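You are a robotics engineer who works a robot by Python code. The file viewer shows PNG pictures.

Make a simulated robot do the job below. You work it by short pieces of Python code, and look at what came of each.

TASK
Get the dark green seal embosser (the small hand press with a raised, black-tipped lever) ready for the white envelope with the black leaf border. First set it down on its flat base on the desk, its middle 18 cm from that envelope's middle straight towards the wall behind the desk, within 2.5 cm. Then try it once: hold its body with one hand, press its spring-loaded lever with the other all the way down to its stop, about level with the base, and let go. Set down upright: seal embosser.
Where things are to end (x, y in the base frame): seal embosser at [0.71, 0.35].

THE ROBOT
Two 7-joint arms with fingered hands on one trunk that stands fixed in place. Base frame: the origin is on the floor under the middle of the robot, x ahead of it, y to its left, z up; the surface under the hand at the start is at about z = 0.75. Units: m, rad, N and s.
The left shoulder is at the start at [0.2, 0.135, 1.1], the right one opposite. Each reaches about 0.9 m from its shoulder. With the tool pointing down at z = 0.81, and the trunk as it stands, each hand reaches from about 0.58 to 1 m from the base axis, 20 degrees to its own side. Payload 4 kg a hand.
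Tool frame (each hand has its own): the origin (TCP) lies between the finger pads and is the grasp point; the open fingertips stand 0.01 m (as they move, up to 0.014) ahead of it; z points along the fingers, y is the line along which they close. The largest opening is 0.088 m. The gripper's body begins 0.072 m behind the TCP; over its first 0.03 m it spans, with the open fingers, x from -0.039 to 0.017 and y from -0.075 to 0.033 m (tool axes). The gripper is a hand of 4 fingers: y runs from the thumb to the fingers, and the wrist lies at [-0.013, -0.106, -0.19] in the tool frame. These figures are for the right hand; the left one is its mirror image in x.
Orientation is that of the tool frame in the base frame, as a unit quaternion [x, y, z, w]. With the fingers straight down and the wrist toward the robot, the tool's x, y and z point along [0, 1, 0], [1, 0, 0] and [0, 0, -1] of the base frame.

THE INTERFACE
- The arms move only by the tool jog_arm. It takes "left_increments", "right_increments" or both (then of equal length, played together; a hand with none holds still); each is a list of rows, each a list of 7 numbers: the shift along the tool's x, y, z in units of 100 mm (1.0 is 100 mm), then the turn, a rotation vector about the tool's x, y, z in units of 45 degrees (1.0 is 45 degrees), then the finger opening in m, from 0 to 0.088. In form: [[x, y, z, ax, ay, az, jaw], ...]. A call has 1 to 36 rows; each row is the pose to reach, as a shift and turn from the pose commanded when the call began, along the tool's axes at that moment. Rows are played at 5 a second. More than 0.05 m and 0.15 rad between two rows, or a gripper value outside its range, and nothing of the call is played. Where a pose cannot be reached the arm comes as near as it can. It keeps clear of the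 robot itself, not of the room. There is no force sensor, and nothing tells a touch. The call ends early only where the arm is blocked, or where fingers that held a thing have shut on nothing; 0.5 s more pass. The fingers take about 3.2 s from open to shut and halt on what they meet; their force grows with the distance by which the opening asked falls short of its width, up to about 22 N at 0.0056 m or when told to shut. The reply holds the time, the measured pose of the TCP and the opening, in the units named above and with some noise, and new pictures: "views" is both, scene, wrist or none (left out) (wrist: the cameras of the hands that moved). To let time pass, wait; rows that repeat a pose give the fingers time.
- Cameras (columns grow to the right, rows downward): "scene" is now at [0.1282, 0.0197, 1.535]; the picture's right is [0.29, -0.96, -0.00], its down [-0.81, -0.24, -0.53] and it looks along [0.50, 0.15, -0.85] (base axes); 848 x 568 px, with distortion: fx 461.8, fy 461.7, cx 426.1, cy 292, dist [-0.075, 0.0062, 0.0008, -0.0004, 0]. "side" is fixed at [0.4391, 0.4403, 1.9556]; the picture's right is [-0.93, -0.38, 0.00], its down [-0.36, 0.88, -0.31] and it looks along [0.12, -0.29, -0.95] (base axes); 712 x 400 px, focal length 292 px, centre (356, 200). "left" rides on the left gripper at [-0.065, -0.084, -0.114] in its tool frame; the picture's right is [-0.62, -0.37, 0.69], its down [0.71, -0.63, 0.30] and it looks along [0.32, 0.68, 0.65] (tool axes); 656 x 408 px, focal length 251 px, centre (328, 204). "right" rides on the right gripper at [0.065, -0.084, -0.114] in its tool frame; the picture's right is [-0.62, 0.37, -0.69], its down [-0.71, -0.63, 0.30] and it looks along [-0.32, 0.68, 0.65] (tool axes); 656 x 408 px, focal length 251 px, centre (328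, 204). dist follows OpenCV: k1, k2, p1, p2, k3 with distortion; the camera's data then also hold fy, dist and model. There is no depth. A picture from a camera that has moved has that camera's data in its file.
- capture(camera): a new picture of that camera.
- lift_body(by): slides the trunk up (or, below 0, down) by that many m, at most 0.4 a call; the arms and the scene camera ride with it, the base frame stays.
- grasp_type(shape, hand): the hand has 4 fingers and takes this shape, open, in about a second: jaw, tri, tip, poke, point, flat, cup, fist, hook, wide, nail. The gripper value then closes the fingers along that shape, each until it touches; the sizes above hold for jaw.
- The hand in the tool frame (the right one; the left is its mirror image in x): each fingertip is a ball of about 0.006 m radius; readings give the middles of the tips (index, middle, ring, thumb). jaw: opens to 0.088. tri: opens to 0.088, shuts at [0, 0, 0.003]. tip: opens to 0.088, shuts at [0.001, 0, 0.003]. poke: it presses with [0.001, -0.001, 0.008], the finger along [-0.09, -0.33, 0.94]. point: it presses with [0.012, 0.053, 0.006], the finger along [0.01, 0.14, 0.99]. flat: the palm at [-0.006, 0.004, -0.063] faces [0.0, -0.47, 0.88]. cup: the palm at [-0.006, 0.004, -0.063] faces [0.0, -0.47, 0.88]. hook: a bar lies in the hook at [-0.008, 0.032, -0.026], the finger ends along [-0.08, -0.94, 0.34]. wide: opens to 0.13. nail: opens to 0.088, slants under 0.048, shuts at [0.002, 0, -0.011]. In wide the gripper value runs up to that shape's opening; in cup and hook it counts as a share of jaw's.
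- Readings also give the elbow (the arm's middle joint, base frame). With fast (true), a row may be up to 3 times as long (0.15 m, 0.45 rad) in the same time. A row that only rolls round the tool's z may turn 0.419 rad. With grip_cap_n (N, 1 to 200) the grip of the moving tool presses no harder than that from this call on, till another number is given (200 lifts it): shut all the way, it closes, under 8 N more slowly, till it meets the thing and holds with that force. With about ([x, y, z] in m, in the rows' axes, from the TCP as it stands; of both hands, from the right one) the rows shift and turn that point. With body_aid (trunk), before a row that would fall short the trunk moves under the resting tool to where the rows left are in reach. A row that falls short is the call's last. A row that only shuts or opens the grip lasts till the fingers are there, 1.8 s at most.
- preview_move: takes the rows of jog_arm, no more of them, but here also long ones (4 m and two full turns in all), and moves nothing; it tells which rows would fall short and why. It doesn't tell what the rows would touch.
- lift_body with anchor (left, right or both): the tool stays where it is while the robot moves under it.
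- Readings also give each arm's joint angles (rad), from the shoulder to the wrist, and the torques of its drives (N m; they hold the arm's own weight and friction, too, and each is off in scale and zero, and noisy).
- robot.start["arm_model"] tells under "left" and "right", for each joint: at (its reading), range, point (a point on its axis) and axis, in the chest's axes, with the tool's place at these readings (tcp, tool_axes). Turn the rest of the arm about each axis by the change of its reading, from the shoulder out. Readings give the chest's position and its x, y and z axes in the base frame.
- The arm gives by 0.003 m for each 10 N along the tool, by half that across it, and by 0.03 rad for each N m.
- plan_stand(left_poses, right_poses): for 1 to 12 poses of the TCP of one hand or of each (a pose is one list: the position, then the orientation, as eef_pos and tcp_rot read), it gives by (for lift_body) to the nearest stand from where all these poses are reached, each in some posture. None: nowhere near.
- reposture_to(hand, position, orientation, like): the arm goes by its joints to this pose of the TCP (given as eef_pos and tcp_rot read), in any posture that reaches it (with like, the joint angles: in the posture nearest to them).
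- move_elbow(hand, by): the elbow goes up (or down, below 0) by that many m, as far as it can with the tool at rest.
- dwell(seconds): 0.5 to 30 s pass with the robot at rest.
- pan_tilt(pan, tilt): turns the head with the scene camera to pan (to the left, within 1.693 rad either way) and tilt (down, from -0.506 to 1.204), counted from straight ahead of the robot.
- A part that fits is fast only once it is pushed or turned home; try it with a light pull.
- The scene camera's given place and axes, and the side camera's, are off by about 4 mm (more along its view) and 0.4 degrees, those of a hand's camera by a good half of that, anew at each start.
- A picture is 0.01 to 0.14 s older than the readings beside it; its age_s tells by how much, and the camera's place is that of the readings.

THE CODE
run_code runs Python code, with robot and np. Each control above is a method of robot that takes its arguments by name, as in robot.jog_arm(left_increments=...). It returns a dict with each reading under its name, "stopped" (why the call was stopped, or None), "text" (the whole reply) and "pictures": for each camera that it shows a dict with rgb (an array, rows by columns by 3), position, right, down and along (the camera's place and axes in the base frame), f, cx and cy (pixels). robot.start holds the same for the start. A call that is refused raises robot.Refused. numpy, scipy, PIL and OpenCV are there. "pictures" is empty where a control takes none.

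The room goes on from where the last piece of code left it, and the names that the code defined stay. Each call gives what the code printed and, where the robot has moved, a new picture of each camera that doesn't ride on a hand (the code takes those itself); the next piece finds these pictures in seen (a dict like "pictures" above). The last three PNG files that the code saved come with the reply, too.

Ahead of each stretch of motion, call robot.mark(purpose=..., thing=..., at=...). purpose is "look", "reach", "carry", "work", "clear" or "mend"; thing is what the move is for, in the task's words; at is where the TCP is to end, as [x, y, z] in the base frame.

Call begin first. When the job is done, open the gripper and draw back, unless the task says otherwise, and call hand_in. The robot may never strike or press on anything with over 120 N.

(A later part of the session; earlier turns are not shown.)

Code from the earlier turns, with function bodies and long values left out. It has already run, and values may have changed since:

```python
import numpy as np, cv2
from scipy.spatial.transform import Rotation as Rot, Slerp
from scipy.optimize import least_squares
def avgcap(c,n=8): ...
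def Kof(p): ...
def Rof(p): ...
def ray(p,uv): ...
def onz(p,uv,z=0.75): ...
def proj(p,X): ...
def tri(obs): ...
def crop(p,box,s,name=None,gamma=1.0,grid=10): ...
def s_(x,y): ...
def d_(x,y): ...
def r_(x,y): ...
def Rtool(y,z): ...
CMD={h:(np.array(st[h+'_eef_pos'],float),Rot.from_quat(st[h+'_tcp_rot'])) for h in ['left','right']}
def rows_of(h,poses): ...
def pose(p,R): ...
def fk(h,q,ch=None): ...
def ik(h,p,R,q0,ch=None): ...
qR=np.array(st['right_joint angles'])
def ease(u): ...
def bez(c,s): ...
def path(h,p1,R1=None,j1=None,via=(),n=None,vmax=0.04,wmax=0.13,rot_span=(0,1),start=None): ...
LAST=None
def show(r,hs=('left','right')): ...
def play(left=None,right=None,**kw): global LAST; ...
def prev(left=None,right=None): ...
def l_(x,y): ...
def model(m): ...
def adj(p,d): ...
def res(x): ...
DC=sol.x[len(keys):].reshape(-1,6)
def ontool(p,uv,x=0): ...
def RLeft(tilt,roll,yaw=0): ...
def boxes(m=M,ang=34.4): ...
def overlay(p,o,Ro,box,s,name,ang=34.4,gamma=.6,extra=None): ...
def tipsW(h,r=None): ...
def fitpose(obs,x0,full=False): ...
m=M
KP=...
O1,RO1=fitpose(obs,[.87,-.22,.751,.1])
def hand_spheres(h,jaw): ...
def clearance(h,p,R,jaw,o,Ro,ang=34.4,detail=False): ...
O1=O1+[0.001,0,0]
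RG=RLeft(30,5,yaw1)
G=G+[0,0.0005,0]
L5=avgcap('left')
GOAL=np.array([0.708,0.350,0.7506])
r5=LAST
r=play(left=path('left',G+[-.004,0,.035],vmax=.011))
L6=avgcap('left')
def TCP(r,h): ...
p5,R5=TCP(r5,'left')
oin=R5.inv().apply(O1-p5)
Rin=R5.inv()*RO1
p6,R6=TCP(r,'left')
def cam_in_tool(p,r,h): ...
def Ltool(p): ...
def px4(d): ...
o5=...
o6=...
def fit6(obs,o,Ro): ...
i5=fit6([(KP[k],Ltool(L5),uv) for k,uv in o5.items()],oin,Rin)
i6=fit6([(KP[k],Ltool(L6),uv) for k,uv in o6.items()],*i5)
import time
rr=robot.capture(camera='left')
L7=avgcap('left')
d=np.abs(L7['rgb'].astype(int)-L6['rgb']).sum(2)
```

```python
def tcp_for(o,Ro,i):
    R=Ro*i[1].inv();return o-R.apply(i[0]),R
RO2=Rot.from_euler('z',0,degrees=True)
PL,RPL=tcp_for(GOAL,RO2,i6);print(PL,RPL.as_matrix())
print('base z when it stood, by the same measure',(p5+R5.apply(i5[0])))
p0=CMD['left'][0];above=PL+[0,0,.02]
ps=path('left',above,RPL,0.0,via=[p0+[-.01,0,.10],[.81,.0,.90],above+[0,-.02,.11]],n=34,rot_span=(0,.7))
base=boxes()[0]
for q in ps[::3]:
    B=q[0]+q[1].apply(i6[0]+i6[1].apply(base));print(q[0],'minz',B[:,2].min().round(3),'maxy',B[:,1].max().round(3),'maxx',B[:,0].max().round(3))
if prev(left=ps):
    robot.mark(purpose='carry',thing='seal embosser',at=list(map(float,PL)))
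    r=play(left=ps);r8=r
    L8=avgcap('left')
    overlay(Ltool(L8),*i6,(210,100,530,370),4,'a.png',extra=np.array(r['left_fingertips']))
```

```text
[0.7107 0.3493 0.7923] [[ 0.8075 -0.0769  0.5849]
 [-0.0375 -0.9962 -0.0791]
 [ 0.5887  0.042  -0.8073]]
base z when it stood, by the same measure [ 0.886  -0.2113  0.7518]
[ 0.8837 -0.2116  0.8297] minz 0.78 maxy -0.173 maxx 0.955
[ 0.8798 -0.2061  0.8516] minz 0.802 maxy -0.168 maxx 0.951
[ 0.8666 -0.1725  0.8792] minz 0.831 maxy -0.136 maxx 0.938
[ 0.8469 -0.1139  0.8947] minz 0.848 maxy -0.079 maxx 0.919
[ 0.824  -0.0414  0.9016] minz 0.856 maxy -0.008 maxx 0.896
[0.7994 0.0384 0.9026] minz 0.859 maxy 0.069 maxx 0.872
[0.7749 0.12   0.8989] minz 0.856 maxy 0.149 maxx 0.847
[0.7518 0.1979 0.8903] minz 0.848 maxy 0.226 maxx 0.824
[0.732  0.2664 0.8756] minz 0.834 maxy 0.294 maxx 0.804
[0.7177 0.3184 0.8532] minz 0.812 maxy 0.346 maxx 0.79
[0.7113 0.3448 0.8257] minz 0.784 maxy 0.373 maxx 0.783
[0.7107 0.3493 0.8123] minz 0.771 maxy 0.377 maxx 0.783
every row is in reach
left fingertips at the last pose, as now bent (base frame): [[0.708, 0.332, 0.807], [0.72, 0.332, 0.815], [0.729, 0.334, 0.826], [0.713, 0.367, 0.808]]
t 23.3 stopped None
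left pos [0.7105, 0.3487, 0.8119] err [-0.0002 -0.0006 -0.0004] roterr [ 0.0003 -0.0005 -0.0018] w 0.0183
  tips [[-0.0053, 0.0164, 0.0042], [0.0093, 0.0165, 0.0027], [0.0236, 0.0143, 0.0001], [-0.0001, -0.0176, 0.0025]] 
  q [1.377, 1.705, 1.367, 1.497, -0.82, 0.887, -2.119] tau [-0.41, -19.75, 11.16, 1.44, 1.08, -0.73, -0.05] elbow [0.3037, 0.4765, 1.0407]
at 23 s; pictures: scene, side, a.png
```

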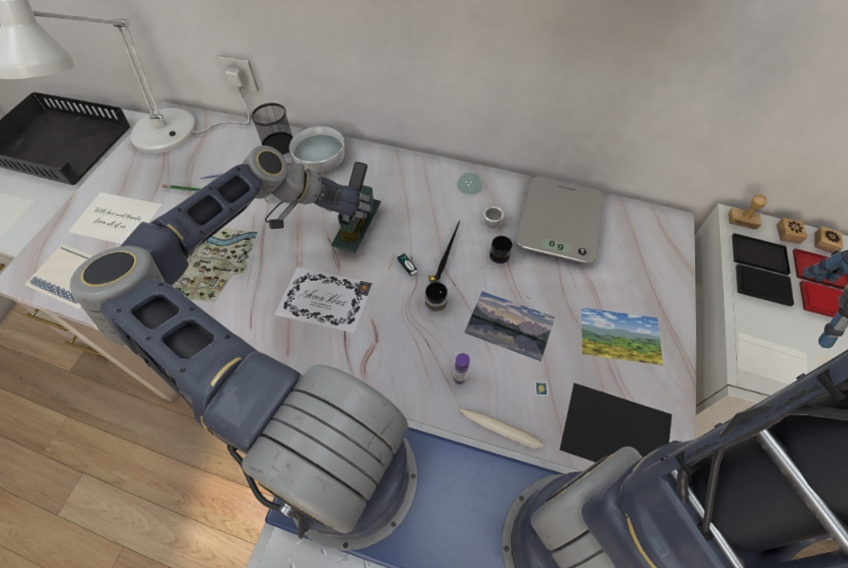

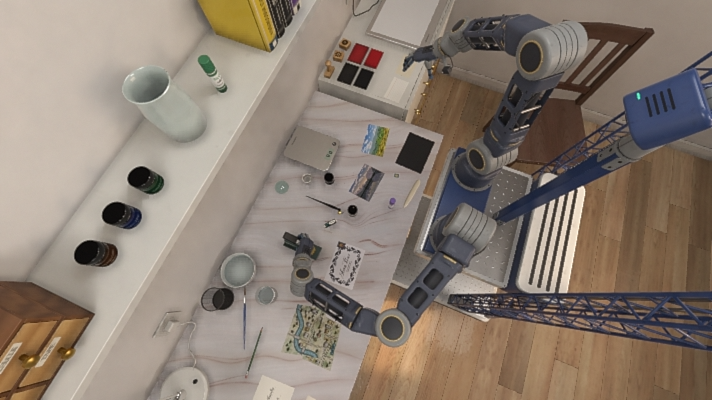

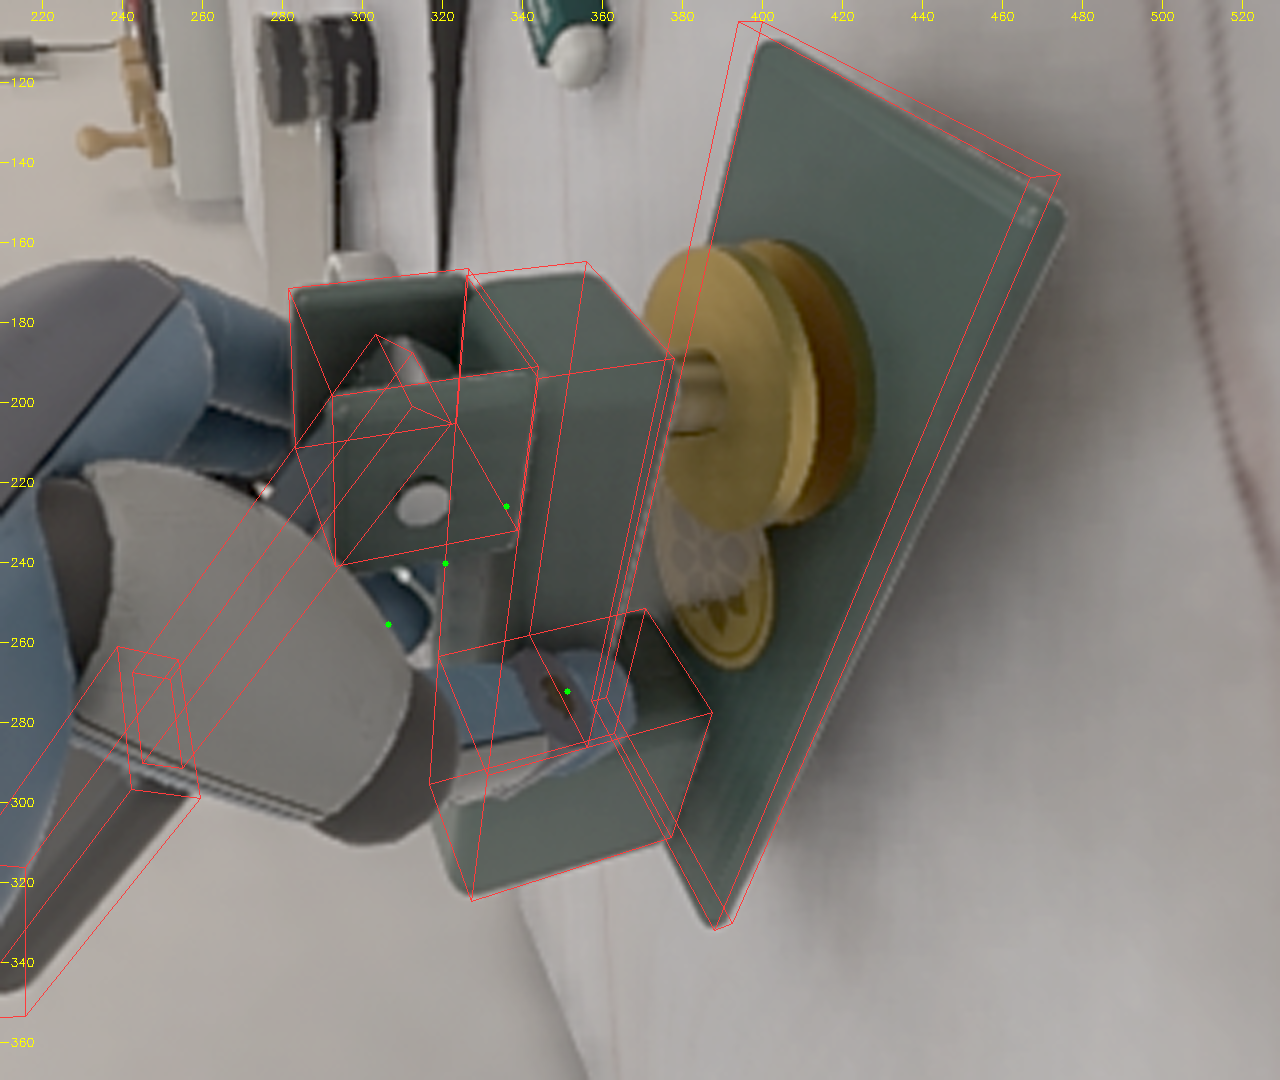

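```python
o8=px4(dict(bnl=(1072,212),bnr=(764,34),bfl=(714,936),nbl=(680,367),nbr=(592,269),k0l=(332,398),k0r=(293,287),k1l=(335,574),pinl=(423,504),cftl=(464,899),cfbl=(664,843)))
i8=fit6([(KP[k],Ltool(L8),uv) for k,uv in o8.items()],*i6)
S8=avgcap('scene');S8a=adj(S8,DC[0])
envS=[(297,266.3),(274.3,314.3),(353,333),(373.5,282)]
ES=np.array([onz(S8a,uv) for uv in envS]);print(ES,ES.mean(0))
Rob=RPL*i8[1];yaw2=np.arctan2(*Rob.apply([1,0,0])[[1,0]]);print(np.degrees(Rob.as_rotvec()))
RO2=Rot.from_euler('z',yaw2)
PL,RPL=tcp_for(np.array([0.708,0.350,0.7505]),RO2,i8);print(PL)
robot.mark(purpose='carry',thing='seal embosser',at=list(map(float,PL)))
r=play(left=path('left',PL,RPL,0.0,n=6));r9=r
L9=avgcap('left')
overlay(Ltool(L9),*i8,(210,100,530,370),4,'a.png',extra=np.array(r['left_fingertips']))
```

```text
fit6 [ 0.0011 -0.0016  0.0003] [ 1.4357 -0.7607 -1.1683] 2.1
[[0.5828 0.4367 0.75  ]
 [0.4649 0.43   0.75  ]
 [0.4724 0.2669 0.75  ]
 [0.5927 0.2699 0.75  ]] [0.5282 0.3509 0.75  ]
[ 1.4357 -0.7607 -1.1683]
[0.7101 0.3488 0.7919]
t 24.9 stopped None
left pos [0.7112, 0.3477, 0.792] err [ 0.0011 -0.0011  0.0001] roterr [0.0018 0.0015 0.0007] w 0.0183
  tips [[-0.0053, 0.0164, 0.0042], [0.0093, 0.0165, 0.0027], [0.0232, 0.0145, -0.0019], [-0.0001, -0.0176, 0.0025]] 
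  q [1.363, 1.744, 1.354, 1.45, -0.808, 0.902, -2.15] tau [-0.35, -18.41, 10.09, 1.39, 0.85, -0.69, -0.1] elbow [0.3059, 0.4737, 1.026]
at 25 s; pictures: scene, side, a.png
```

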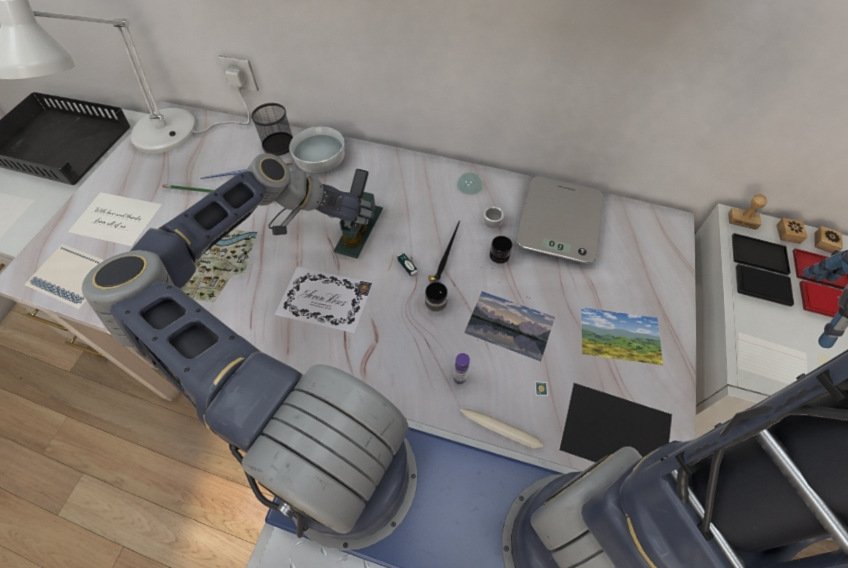

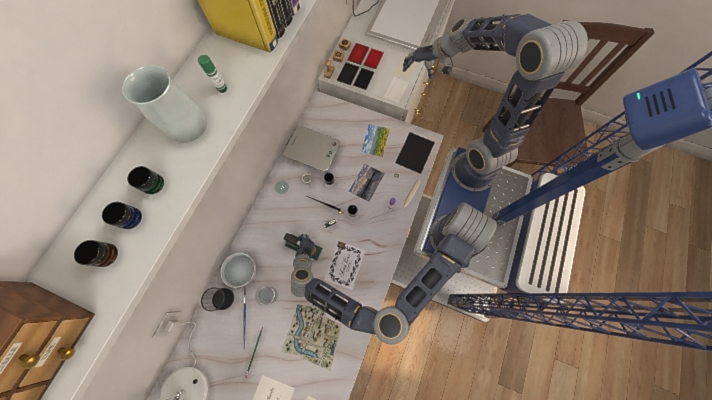

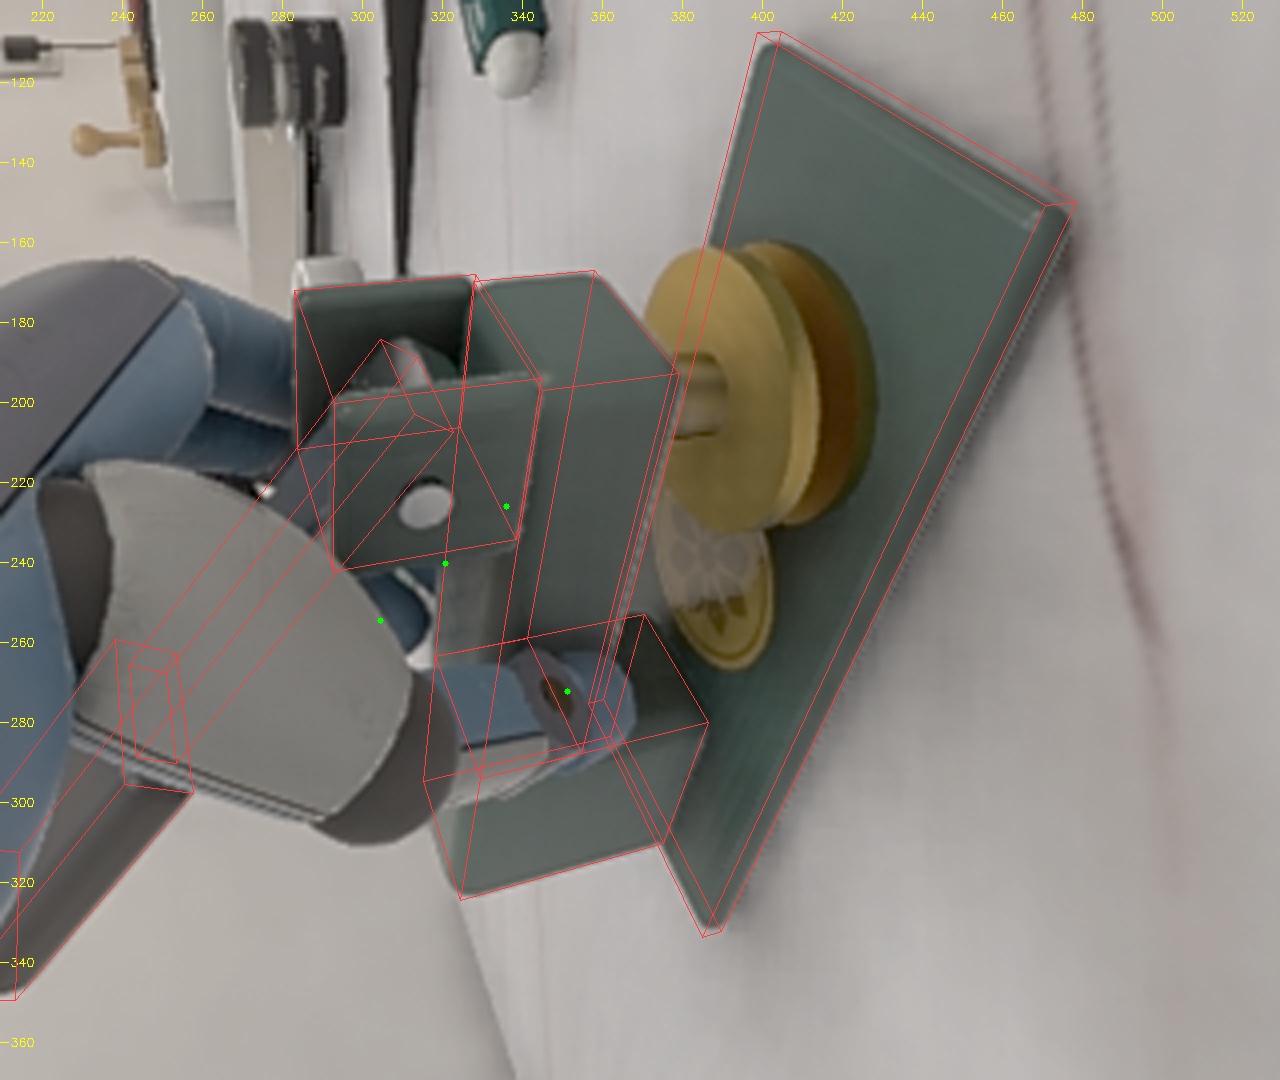

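```python
PL=PL-[0,0,.002]
r=play(left=[(PL,RPL,0.0)]);r10=r
def Jz(h,r):
    p,R,pts,axs=fk(h,np.array(r[h+'_joint angles']));return np.cross(axs,p-pts)
print(Jz('left',r)[:,2])
L10=avgcap('left')
overlay(Ltool(L10),*i8,(210,100,530,370),4,'a.png',extra=np.array(r['left_fingertips']))
```

```text
t 25.3 stopped None
left pos [0.711, 0.3476, 0.7917] err [ 0.0009 -0.0012  0.0018] roterr [ 0.0023 -0.0005 -0.0011] w 0.0183
  tips [[-0.0053, 0.0164, 0.0042], [0.0093, 0.0165, 0.0027], [0.0232, 0.0145, -0.0019], [-0.0001, -0.0176, 0.0025]] 
  q [1.365, 1.747, 1.354, 1.452, -0.81, 0.899, -2.152] tau [-0.48, -16.6, 7.21, 1.3, 0.49, 0.1, 0.0] elbow [0.3072, 0.4729, 1.0268]
[-0.     -0.3127  0.449   0.0807  0.1084 -0.044  -0.0104]
at 25 s; pictures: scene, side, a.png
```

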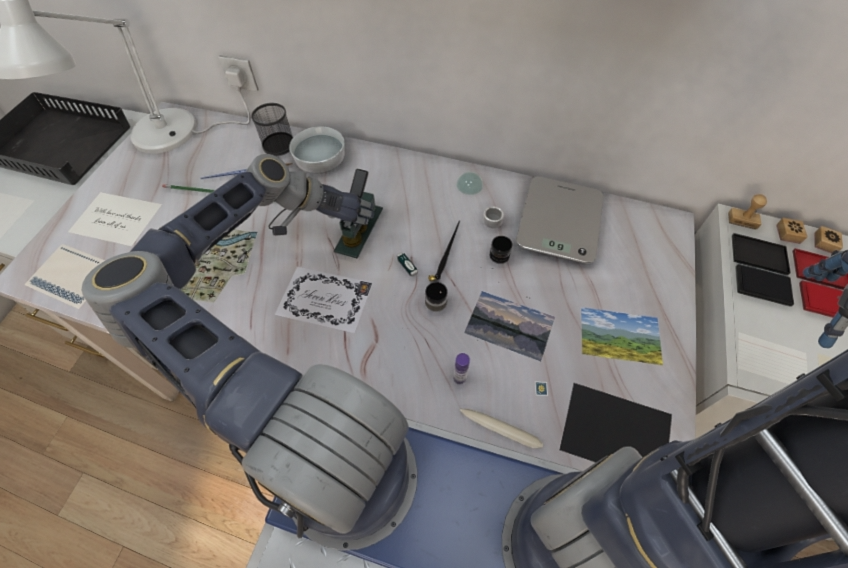

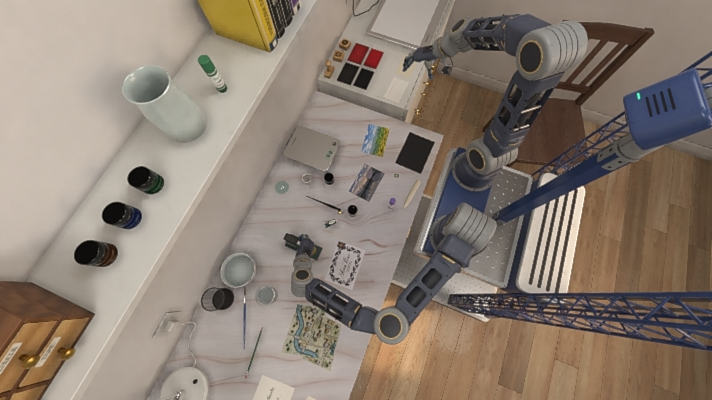

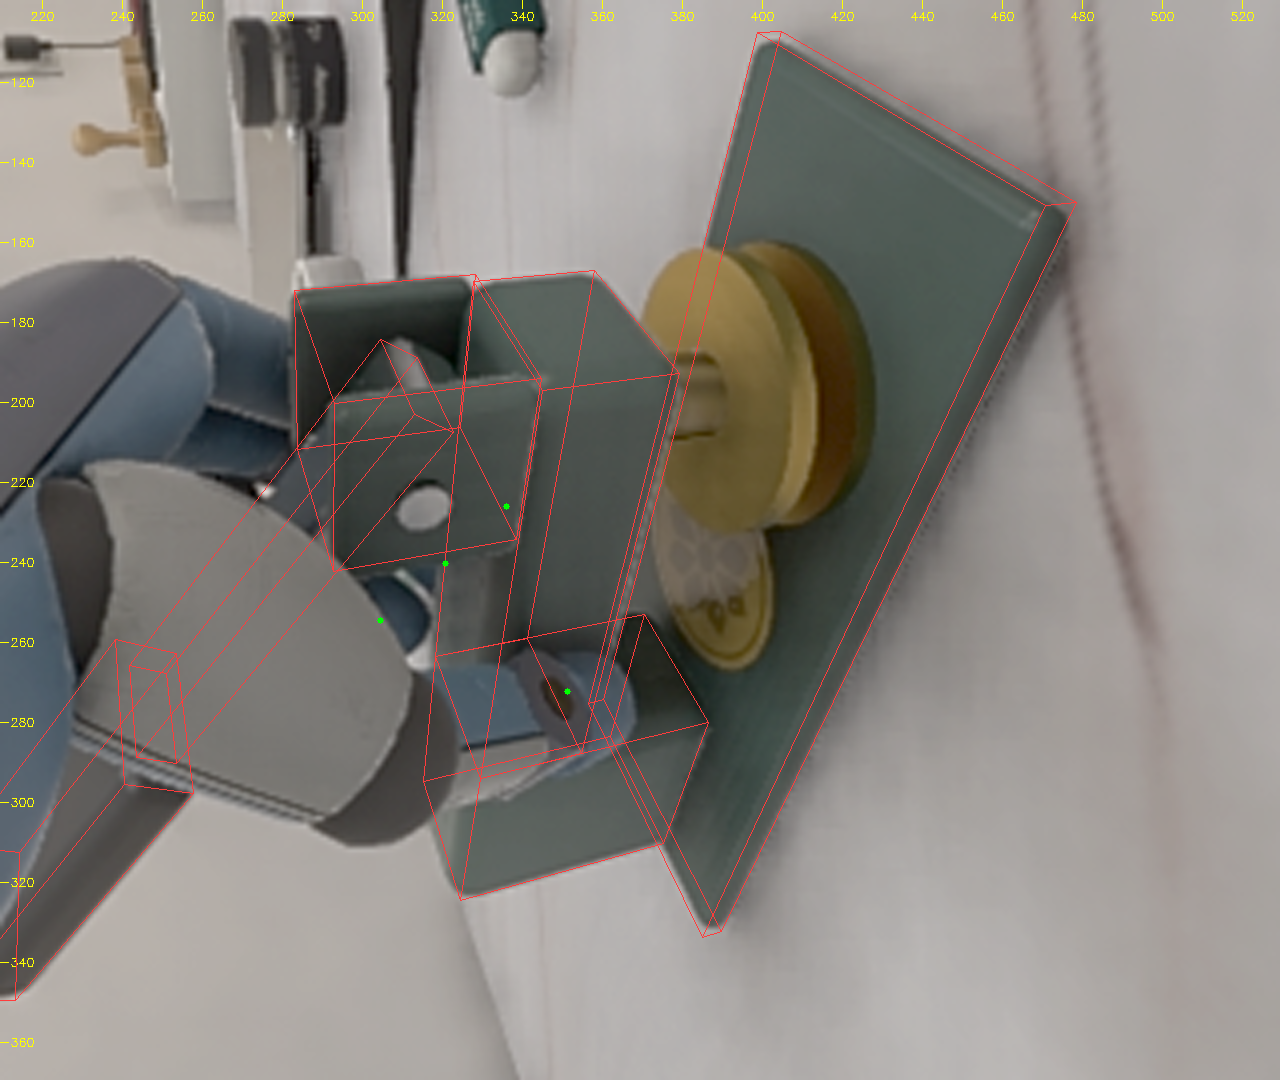

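```python
p10,R10=TCP(r10,'left');O2=p10+R10.apply(i8[0]);print(O2)
robot.mark(purpose='clear',thing='seal embosser',at=list(map(float,PL)))
r=play(left=[(PL,RPL,0.046)]);r11=r
robot.mark(purpose='reach',thing="seal embosser's lever",at=[0.742,0.348,0.875])
r=robot.grasp_type(shape='poke',hand='right');show(r);r12=r
L11=avgcap('left')
p11,R11=TCP(r12,'left')
overlay(Ltool(L11),R11.inv().apply(O2-p11),R11.inv()*RO2,(210,100,530,370),4,'a.png',extra=np.array(r['left_fingertips']))
R12=avgcap('right');crop(R12,(0,0,656,408),2,'b.png',0.7,grid=50)
```

```text
[0.7089 0.3489 0.7503]
t 26.5 stopped None
left pos [0.7106, 0.3473, 0.791] err [ 0.0005 -0.0015  0.0011] roterr [ 0.0043  0.0013 -0.0006] w 0.0455
  tips [[-0.0046, 0.0291, 0.0031], [0.0096, 0.0292, 0.0048], [0.0237, 0.0286, -0.0003], [-0.0001, -0.0296, 0.0016]] 
  q [1.363, 1.749, 1.351, 1.45, -0.812, 0.899, -2.154] tau [-0.24, -17.51, 7.62, 1.3, 0.44, -0.23, 0.06] elbow [0.3106, 0.4724, 1.0244]
t 28.1 stopped None
left pos [0.7106, 0.3474, 0.7912] err [ 0.0005 -0.0014  0.0013] roterr [ 0.0043  0.0013 -0.0006] w 0.0455
  tips [[-0.0046, 0.0291, 0.0031], [0.0096, 0.0292, 0.0048], [0.0237, 0.0286, -0.0003], [-0.0001, -0.0296, 0.0016]] 
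  q [1.363, 1.749, 1.351, 1.45, -0.812, 0.899, -2.154] tau [-0.53, -17.26, 7.69, 1.05, 0.44, -0.2, 0.05] elbow [0.3106, 0.4724, 1.0244]
right pos [0.5253, -0.3606, 1.0788] err [0.0008 0.002  0.0016] roterr [0. 0. 0.] w 0.0
  tips [[0.003, 0.0031, 0.0032], [-0.0084, -0.0032, -0.036], [-0.0217, -0.0059, -0.041], [0.0093, 0.0005, -0.0321]] 
  q [0.723, 0.068, -0.115, 2.234, 0.951, 0.59, -1.581] tau [0.57, -7.24, 0.04, -5.99, 0.22, 0.08, 0.0] elbow [0.243, -0.1802, 1.4535]
at 28 s; pictures: scene, side, a.png, b.png
```

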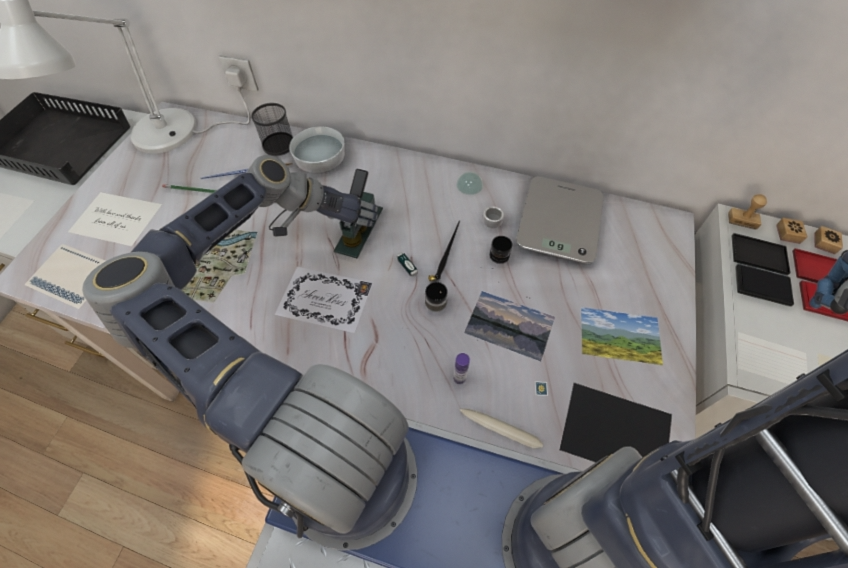

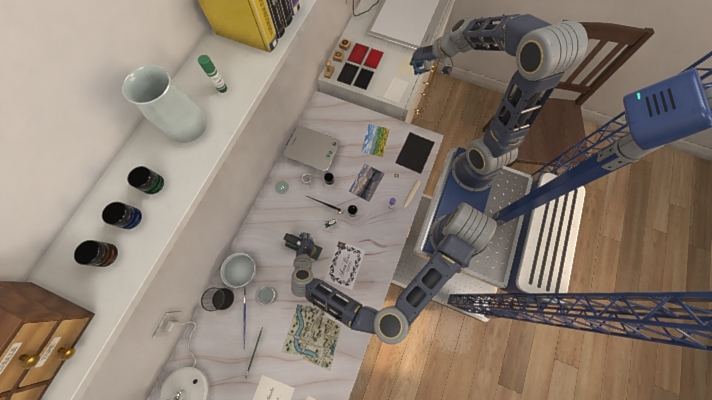

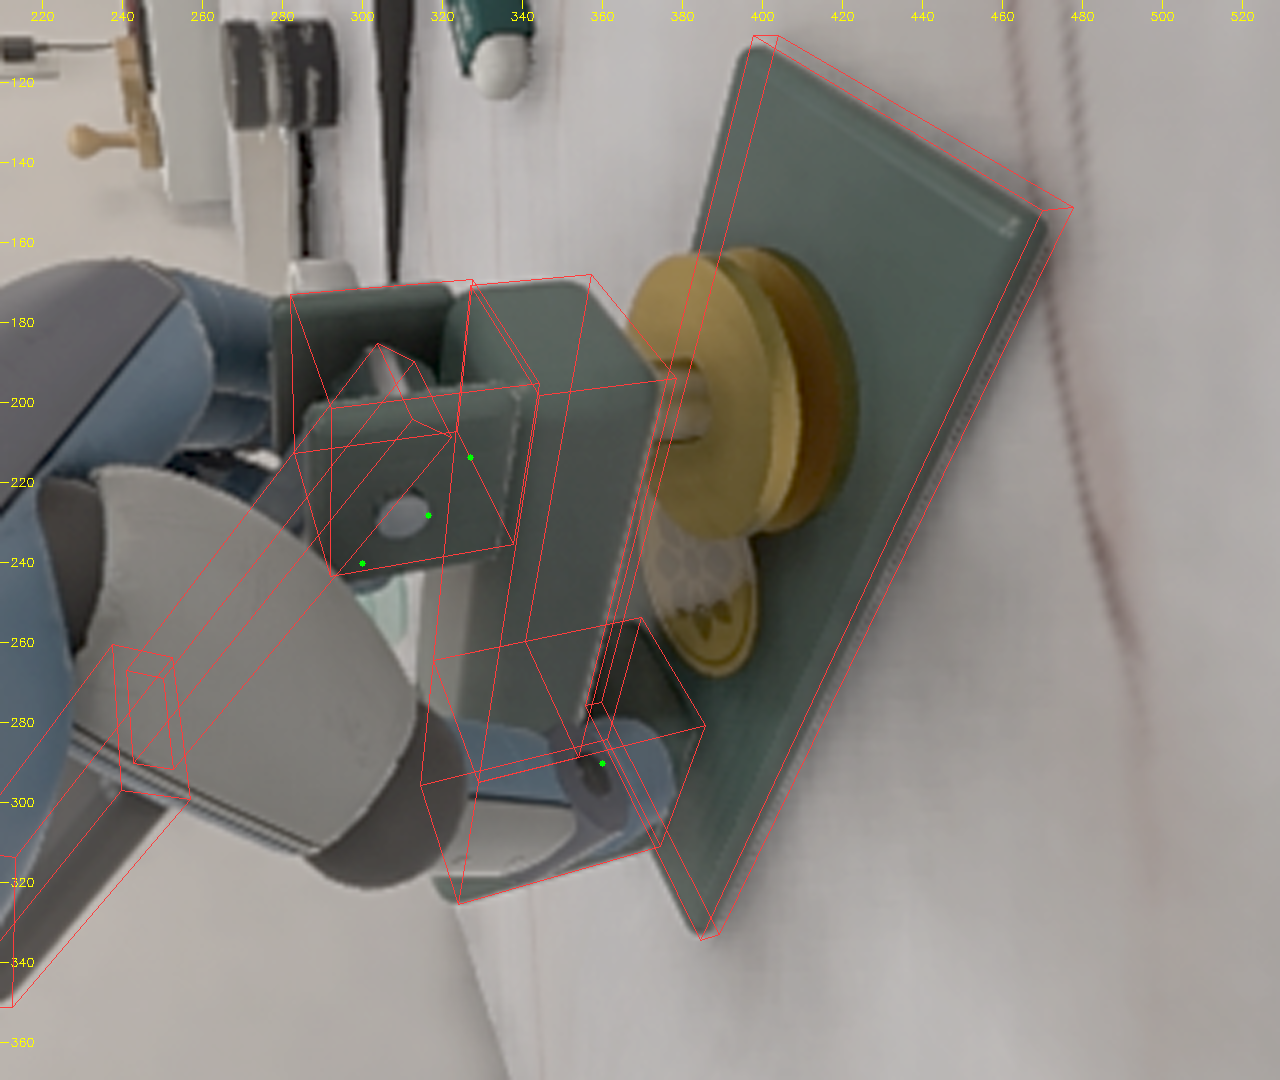

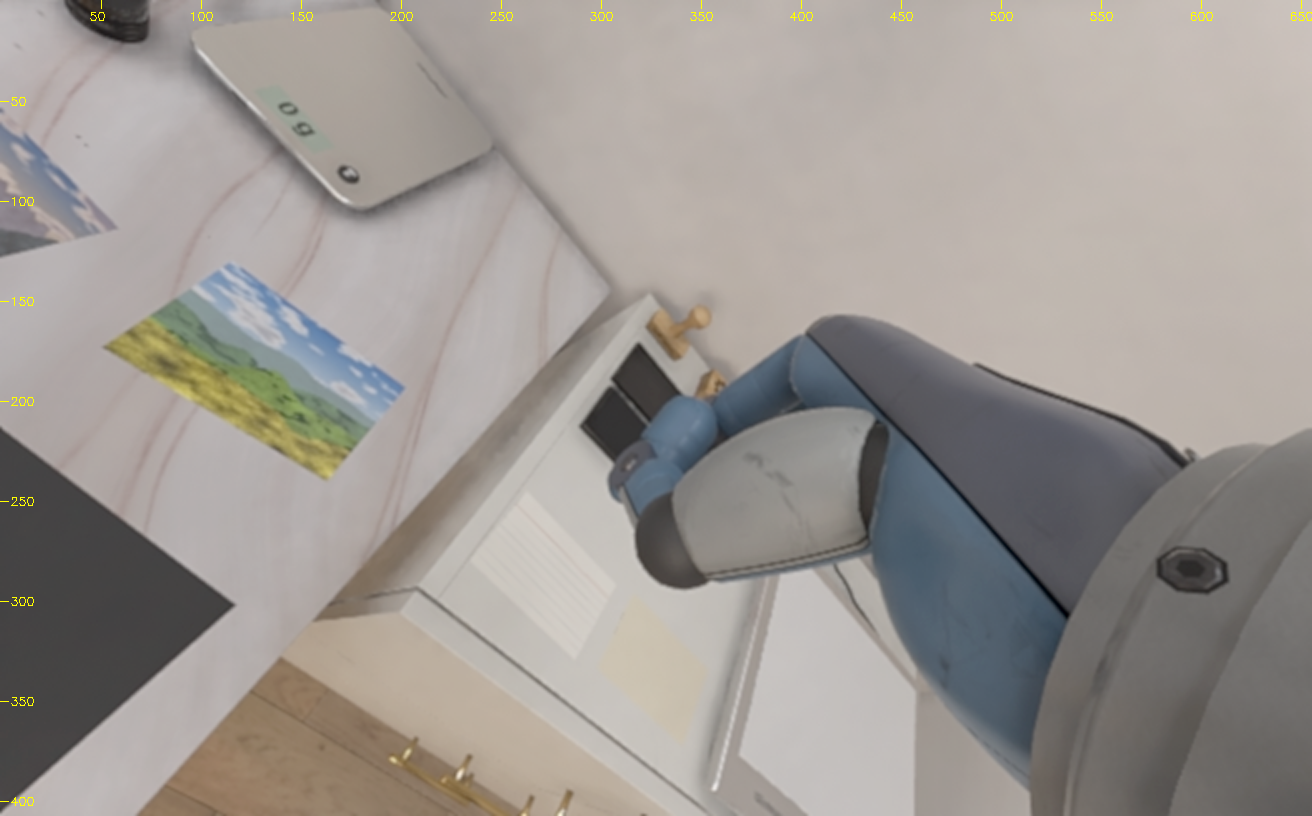

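```python
o11=px4(dict(bnl=(1053,223),bnr=(746,38),bfl=(701,940),nbl=(657,378),nbr=(576,279),k0l=(307,405),k0r=(272,297),k1l=(312,582),pinl=(404,517),cftl=(450,907)))
i11=fit6([(KP[k],Ltool(L11),uv) for k,uv in o11.items()],*i8)
print(p11+R11.apply(i11[0]),np.degrees((R11*i11[1]).as_rotvec()))
O2=p11+R11.apply(i11[0]);O2[2]=0.7515
yaw2=np.arctan2(*(R11*i11[1]).apply([1,0,0])[[1,0]]);RO2=Rot.from_euler('z',yaw2)
RH=RLeft(42,4,np.degrees(yaw2));PH=O2+RO2.apply([-.035,0,.042])+[0,.001,0]
print('hold tips',RO2.inv().apply(PH+RH.apply(r5['left_fingertips'])-O2))
for a in (34.4,15,0): print(a,clearance('left',PH,RH,.024,O2,RO2,a,detail=True))
TIP=np.array([.003,.003,.003])
def Rpress(yaw,lean): return Rtool([np.cos(np.radians(yaw)),np.sin(np.radians(yaw)),0],[0,0,-1])*Rot.from_euler('x',-lean,degrees=True)
def ball(ang,rad=.092,off=0.):
    return O2+RO2.apply(np.array([m['xp'],0,m['zp']])+Rot.from_euler('y',-ang,degrees=True).apply([rad,0,.011+off]))
def handgap(pl,Rl,pr,Rr):
    a=hand_spheres('left',.024);b=hand_spheres('right',0.0)
    A=pl+Rl.apply(a[:,:3]);B=pr+Rr.apply(b[:,:3])
    return (np.linalg.norm(A[:,None]-B[None],axis=2)-a[:,3][:,None]-b[:,3][None]).min()
for yaw,lean in [(55,18),(60,20),(65,20),(70,20)]:
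    RP=Rpress(yaw,lean)
    print(yaw,lean,[round(handgap(PH,RH,ball(a)-RP.apply(TIP),RP),3) for a in (34,17,0,-5)],ik('right',ball(0)-RP.apply(TIP),RP,qR)[0])
RP=Rpress(62,19)
CMD['right']=(np.array([0.5245,-0.3626,1.0772]),CMD['right'][1])
preP=ball(34.4,off=.025)-RP.apply(TIP)
pr=path('right',preP,RP,0.088,via=[[.66,-.05,1.07],preP+[-.01,-.06,.09]],n=28)
pl_=path('left',PH,RH,.046,n=8);print(np.round([clearance('left',*q,O2,RO2) for q in pl_],4))
pl_=pl_+[(PH,RH,.046)]*1+[(PH,RH,0.0)]*19
press=[(ball(a)-RP.apply(TIP),RP,.088) for a in (34,25,15,5,0,-4)]
prev(left=pl_+pl_[-6:],right=pr+press)
```

```text
fit6 [ 0.0021 -0.0001 -0.0018] [-0.1163 -0.0518 -0.158 ] 2.4
[0.7091 0.349  0.7526] [ 0.1273  0.0286 -1.3683]
hold tips [[-0.0378 -0.0157  0.0374]
 [-0.0271 -0.0164  0.047 ]
 [-0.0189 -0.0156  0.0574]
 [-0.0331  0.0197  0.0391]]
34.4 [ 0.0269 -0.0017  0.0413 -0.001   0.006   0.04  ]
15 [ 0.0269 -0.0017  0.0413 -0.001   0.0039  0.0357]
0 [ 0.0269 -0.0017  0.0413 -0.001   0.0025  0.034 ]
55 18 [np.float64(0.058), np.float64(0.057), np.float64(0.04), np.float64(0.035)] [-0.6566  1.2221 -0.0818  1.1952  2.1741  0.3858 -2.3402]
60 20 [np.float64(0.06), np.float64(0.058), np.float64(0.048), np.float64(0.045)] [-0.5483  1.2402  0.073   1.1738  2.0441  0.3984 -2.4107]
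65 20 [np.float64(0.062), np.float64(0.06), np.float64(0.054), np.float64(0.053)] [-0.3772  1.2955  0.3769  1.12    1.6508  0.2867 -2.337 ]
70 20 [np.float64(0.064), np.float64(0.063), np.float64(0.057), np.float64(0.056)] [-0.3015  1.3531  0.5287  1.0545  1.1571  0.2797 -2.0316]
[0.0004 0.0003 0.0002 0.0022 0.0039 0.0075 0.0093 0.0092]
every row is in reach
left fingertips at the last pose, as now bent (base frame): [[0.671, 0.322, 0.789], [0.682, 0.322, 0.798], [0.69, 0.322, 0.81], [0.678, 0.381, 0.79]]
right fingertips at the last pose, as now bent (base frame): [[0.767, 0.349, 0.82], [0.767, 0.327, 0.855], [0.776, 0.316, 0.859], [0.753, 0.339, 0.853]]
at 28 s; pictures: scene, side
```

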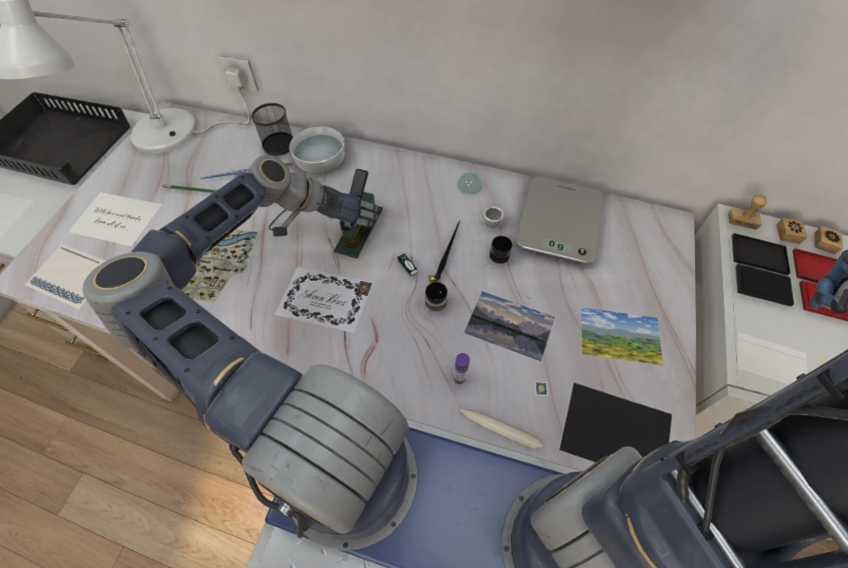

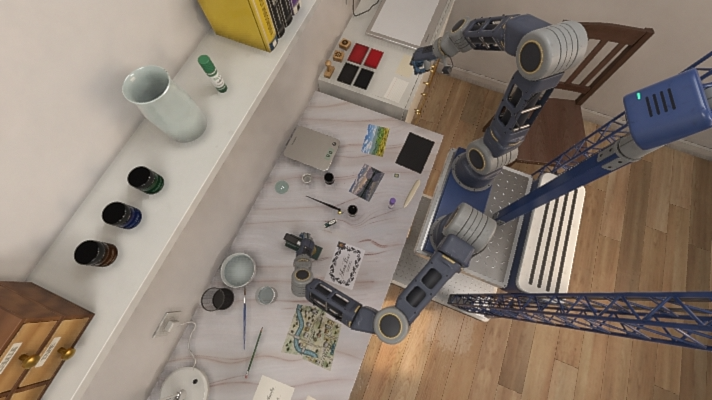

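```python
PH=O2+RO2.apply([-.038,0,.0425])+[0,.0005,0]
RP=Rpress(63,22)
preP=ball(34.4,off=.022)-RP.apply(TIP)
pr=path('right',preP,RP,0.088,via=[[.66,-.05,1.07],preP+[-.005,-.06,.09]],n=30)
p0=CMD['left'][0]
pl_=path('left',PH,RH,.046,via=[p0+[-.006,.002,.014],PH+[.008,.002,.008]],n=10);print(np.round([clearance('left',*q,O2,RO2) for q in pl_],4))
pl_=pl_+[(PH,RH,j) for j in (.04,.034,.028,.022,.016)]+[(PH,RH,0.0)]*15
print(min(handgap(a[0],a[1],b[0],b[1]) for a,b in zip(pl_,pr)))
if prev(left=pl_,right=pr):
    robot.mark(purpose='reach',thing="seal embosser's body (left hand) and its lever (right hand)",at=list(map(float,preP)))
    r=play(left=pl_,right=pr);r13=r
    L13=avgcap('left');R13=avgcap('right');S13=avgcap('scene')
    p13,Rr13=TCP(r,'left')
    overlay(Ltool(L13),Rr13.inv().apply(O2-p13),Rr13.inv()*RO2,(180,130,500,400),4,'a.png',extra=np.array(r['left_fingertips']))
    overlay(adj(R13,DC[2]),O2,RO2,(130,100,450,370),4,'b.png',extra=np.vstack([tipsW('right'),tipsW('left')]))
    overlay(adj(S13,DC[0]),O2,RO2,(300,130,430,270),8,'c.png',extra=np.vstack([tipsW('right'),tipsW('left')]))
```

```text
[0.001  0.0026 0.0045 0.0059 0.0063 0.0085 0.0087 0.0091 0.0095 0.0097]
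0.06177612292924158
every row is in reach
left fingertips at the last pose, as now bent (base frame): [[0.668, 0.321, 0.79], [0.679, 0.321, 0.798], [0.687, 0.321, 0.811], [0.675, 0.38, 0.791]]
right fingertips at the last pose, as now bent (base frame): [[0.732, 0.35, 0.895], [0.731, 0.326, 0.928], [0.74, 0.316, 0.933], [0.717, 0.339, 0.927]]
t 34.6 stopped None
left pos [0.6714, 0.3514, 0.7944] err [0.0002 0.001  0.0004] roterr [ 0.0034  0.0032 -0.0039] w 0.0204
  tips [[-0.0052, 0.0164, 0.0036], [0.0085, 0.0173, 0.0032], [0.0232, 0.0138, 0.0001], [-0.0003, -0.0179, 0.0012]] 
  q [1.532, 1.791, 1.349, 1.637, -0.881, 0.82, -2.199] tau [0.56, -16.14, 7.15, 0.78, 0.17, -0.14, 0.07] elbow [0.2471, 0.4831, 1.0148]
right pos [0.7331, 0.3458, 0.8961] err [0.0023 0.0021 0.0015] roterr [-0.0011  0.0009  0.0026] w 0.0
  tips [[0.0018, 0.0013, 0.003], [-0.0067, -0.0032, -0.0386], [-0.0215, -0.0061, -0.0471], [0.0053, -0.0017, -0.0354]] 
  q [-0.466, 1.051, 0.234, 1.388, 2.086, 0.365, -2.576] tau [0.3, -18.62, 1.79, -5.15, 0.25, 0.65, -0.05] elbow [0.4898, 0.0216, 1.2482]
at 35 s; pictures: scene, side, a.png, b.png, c.png
```

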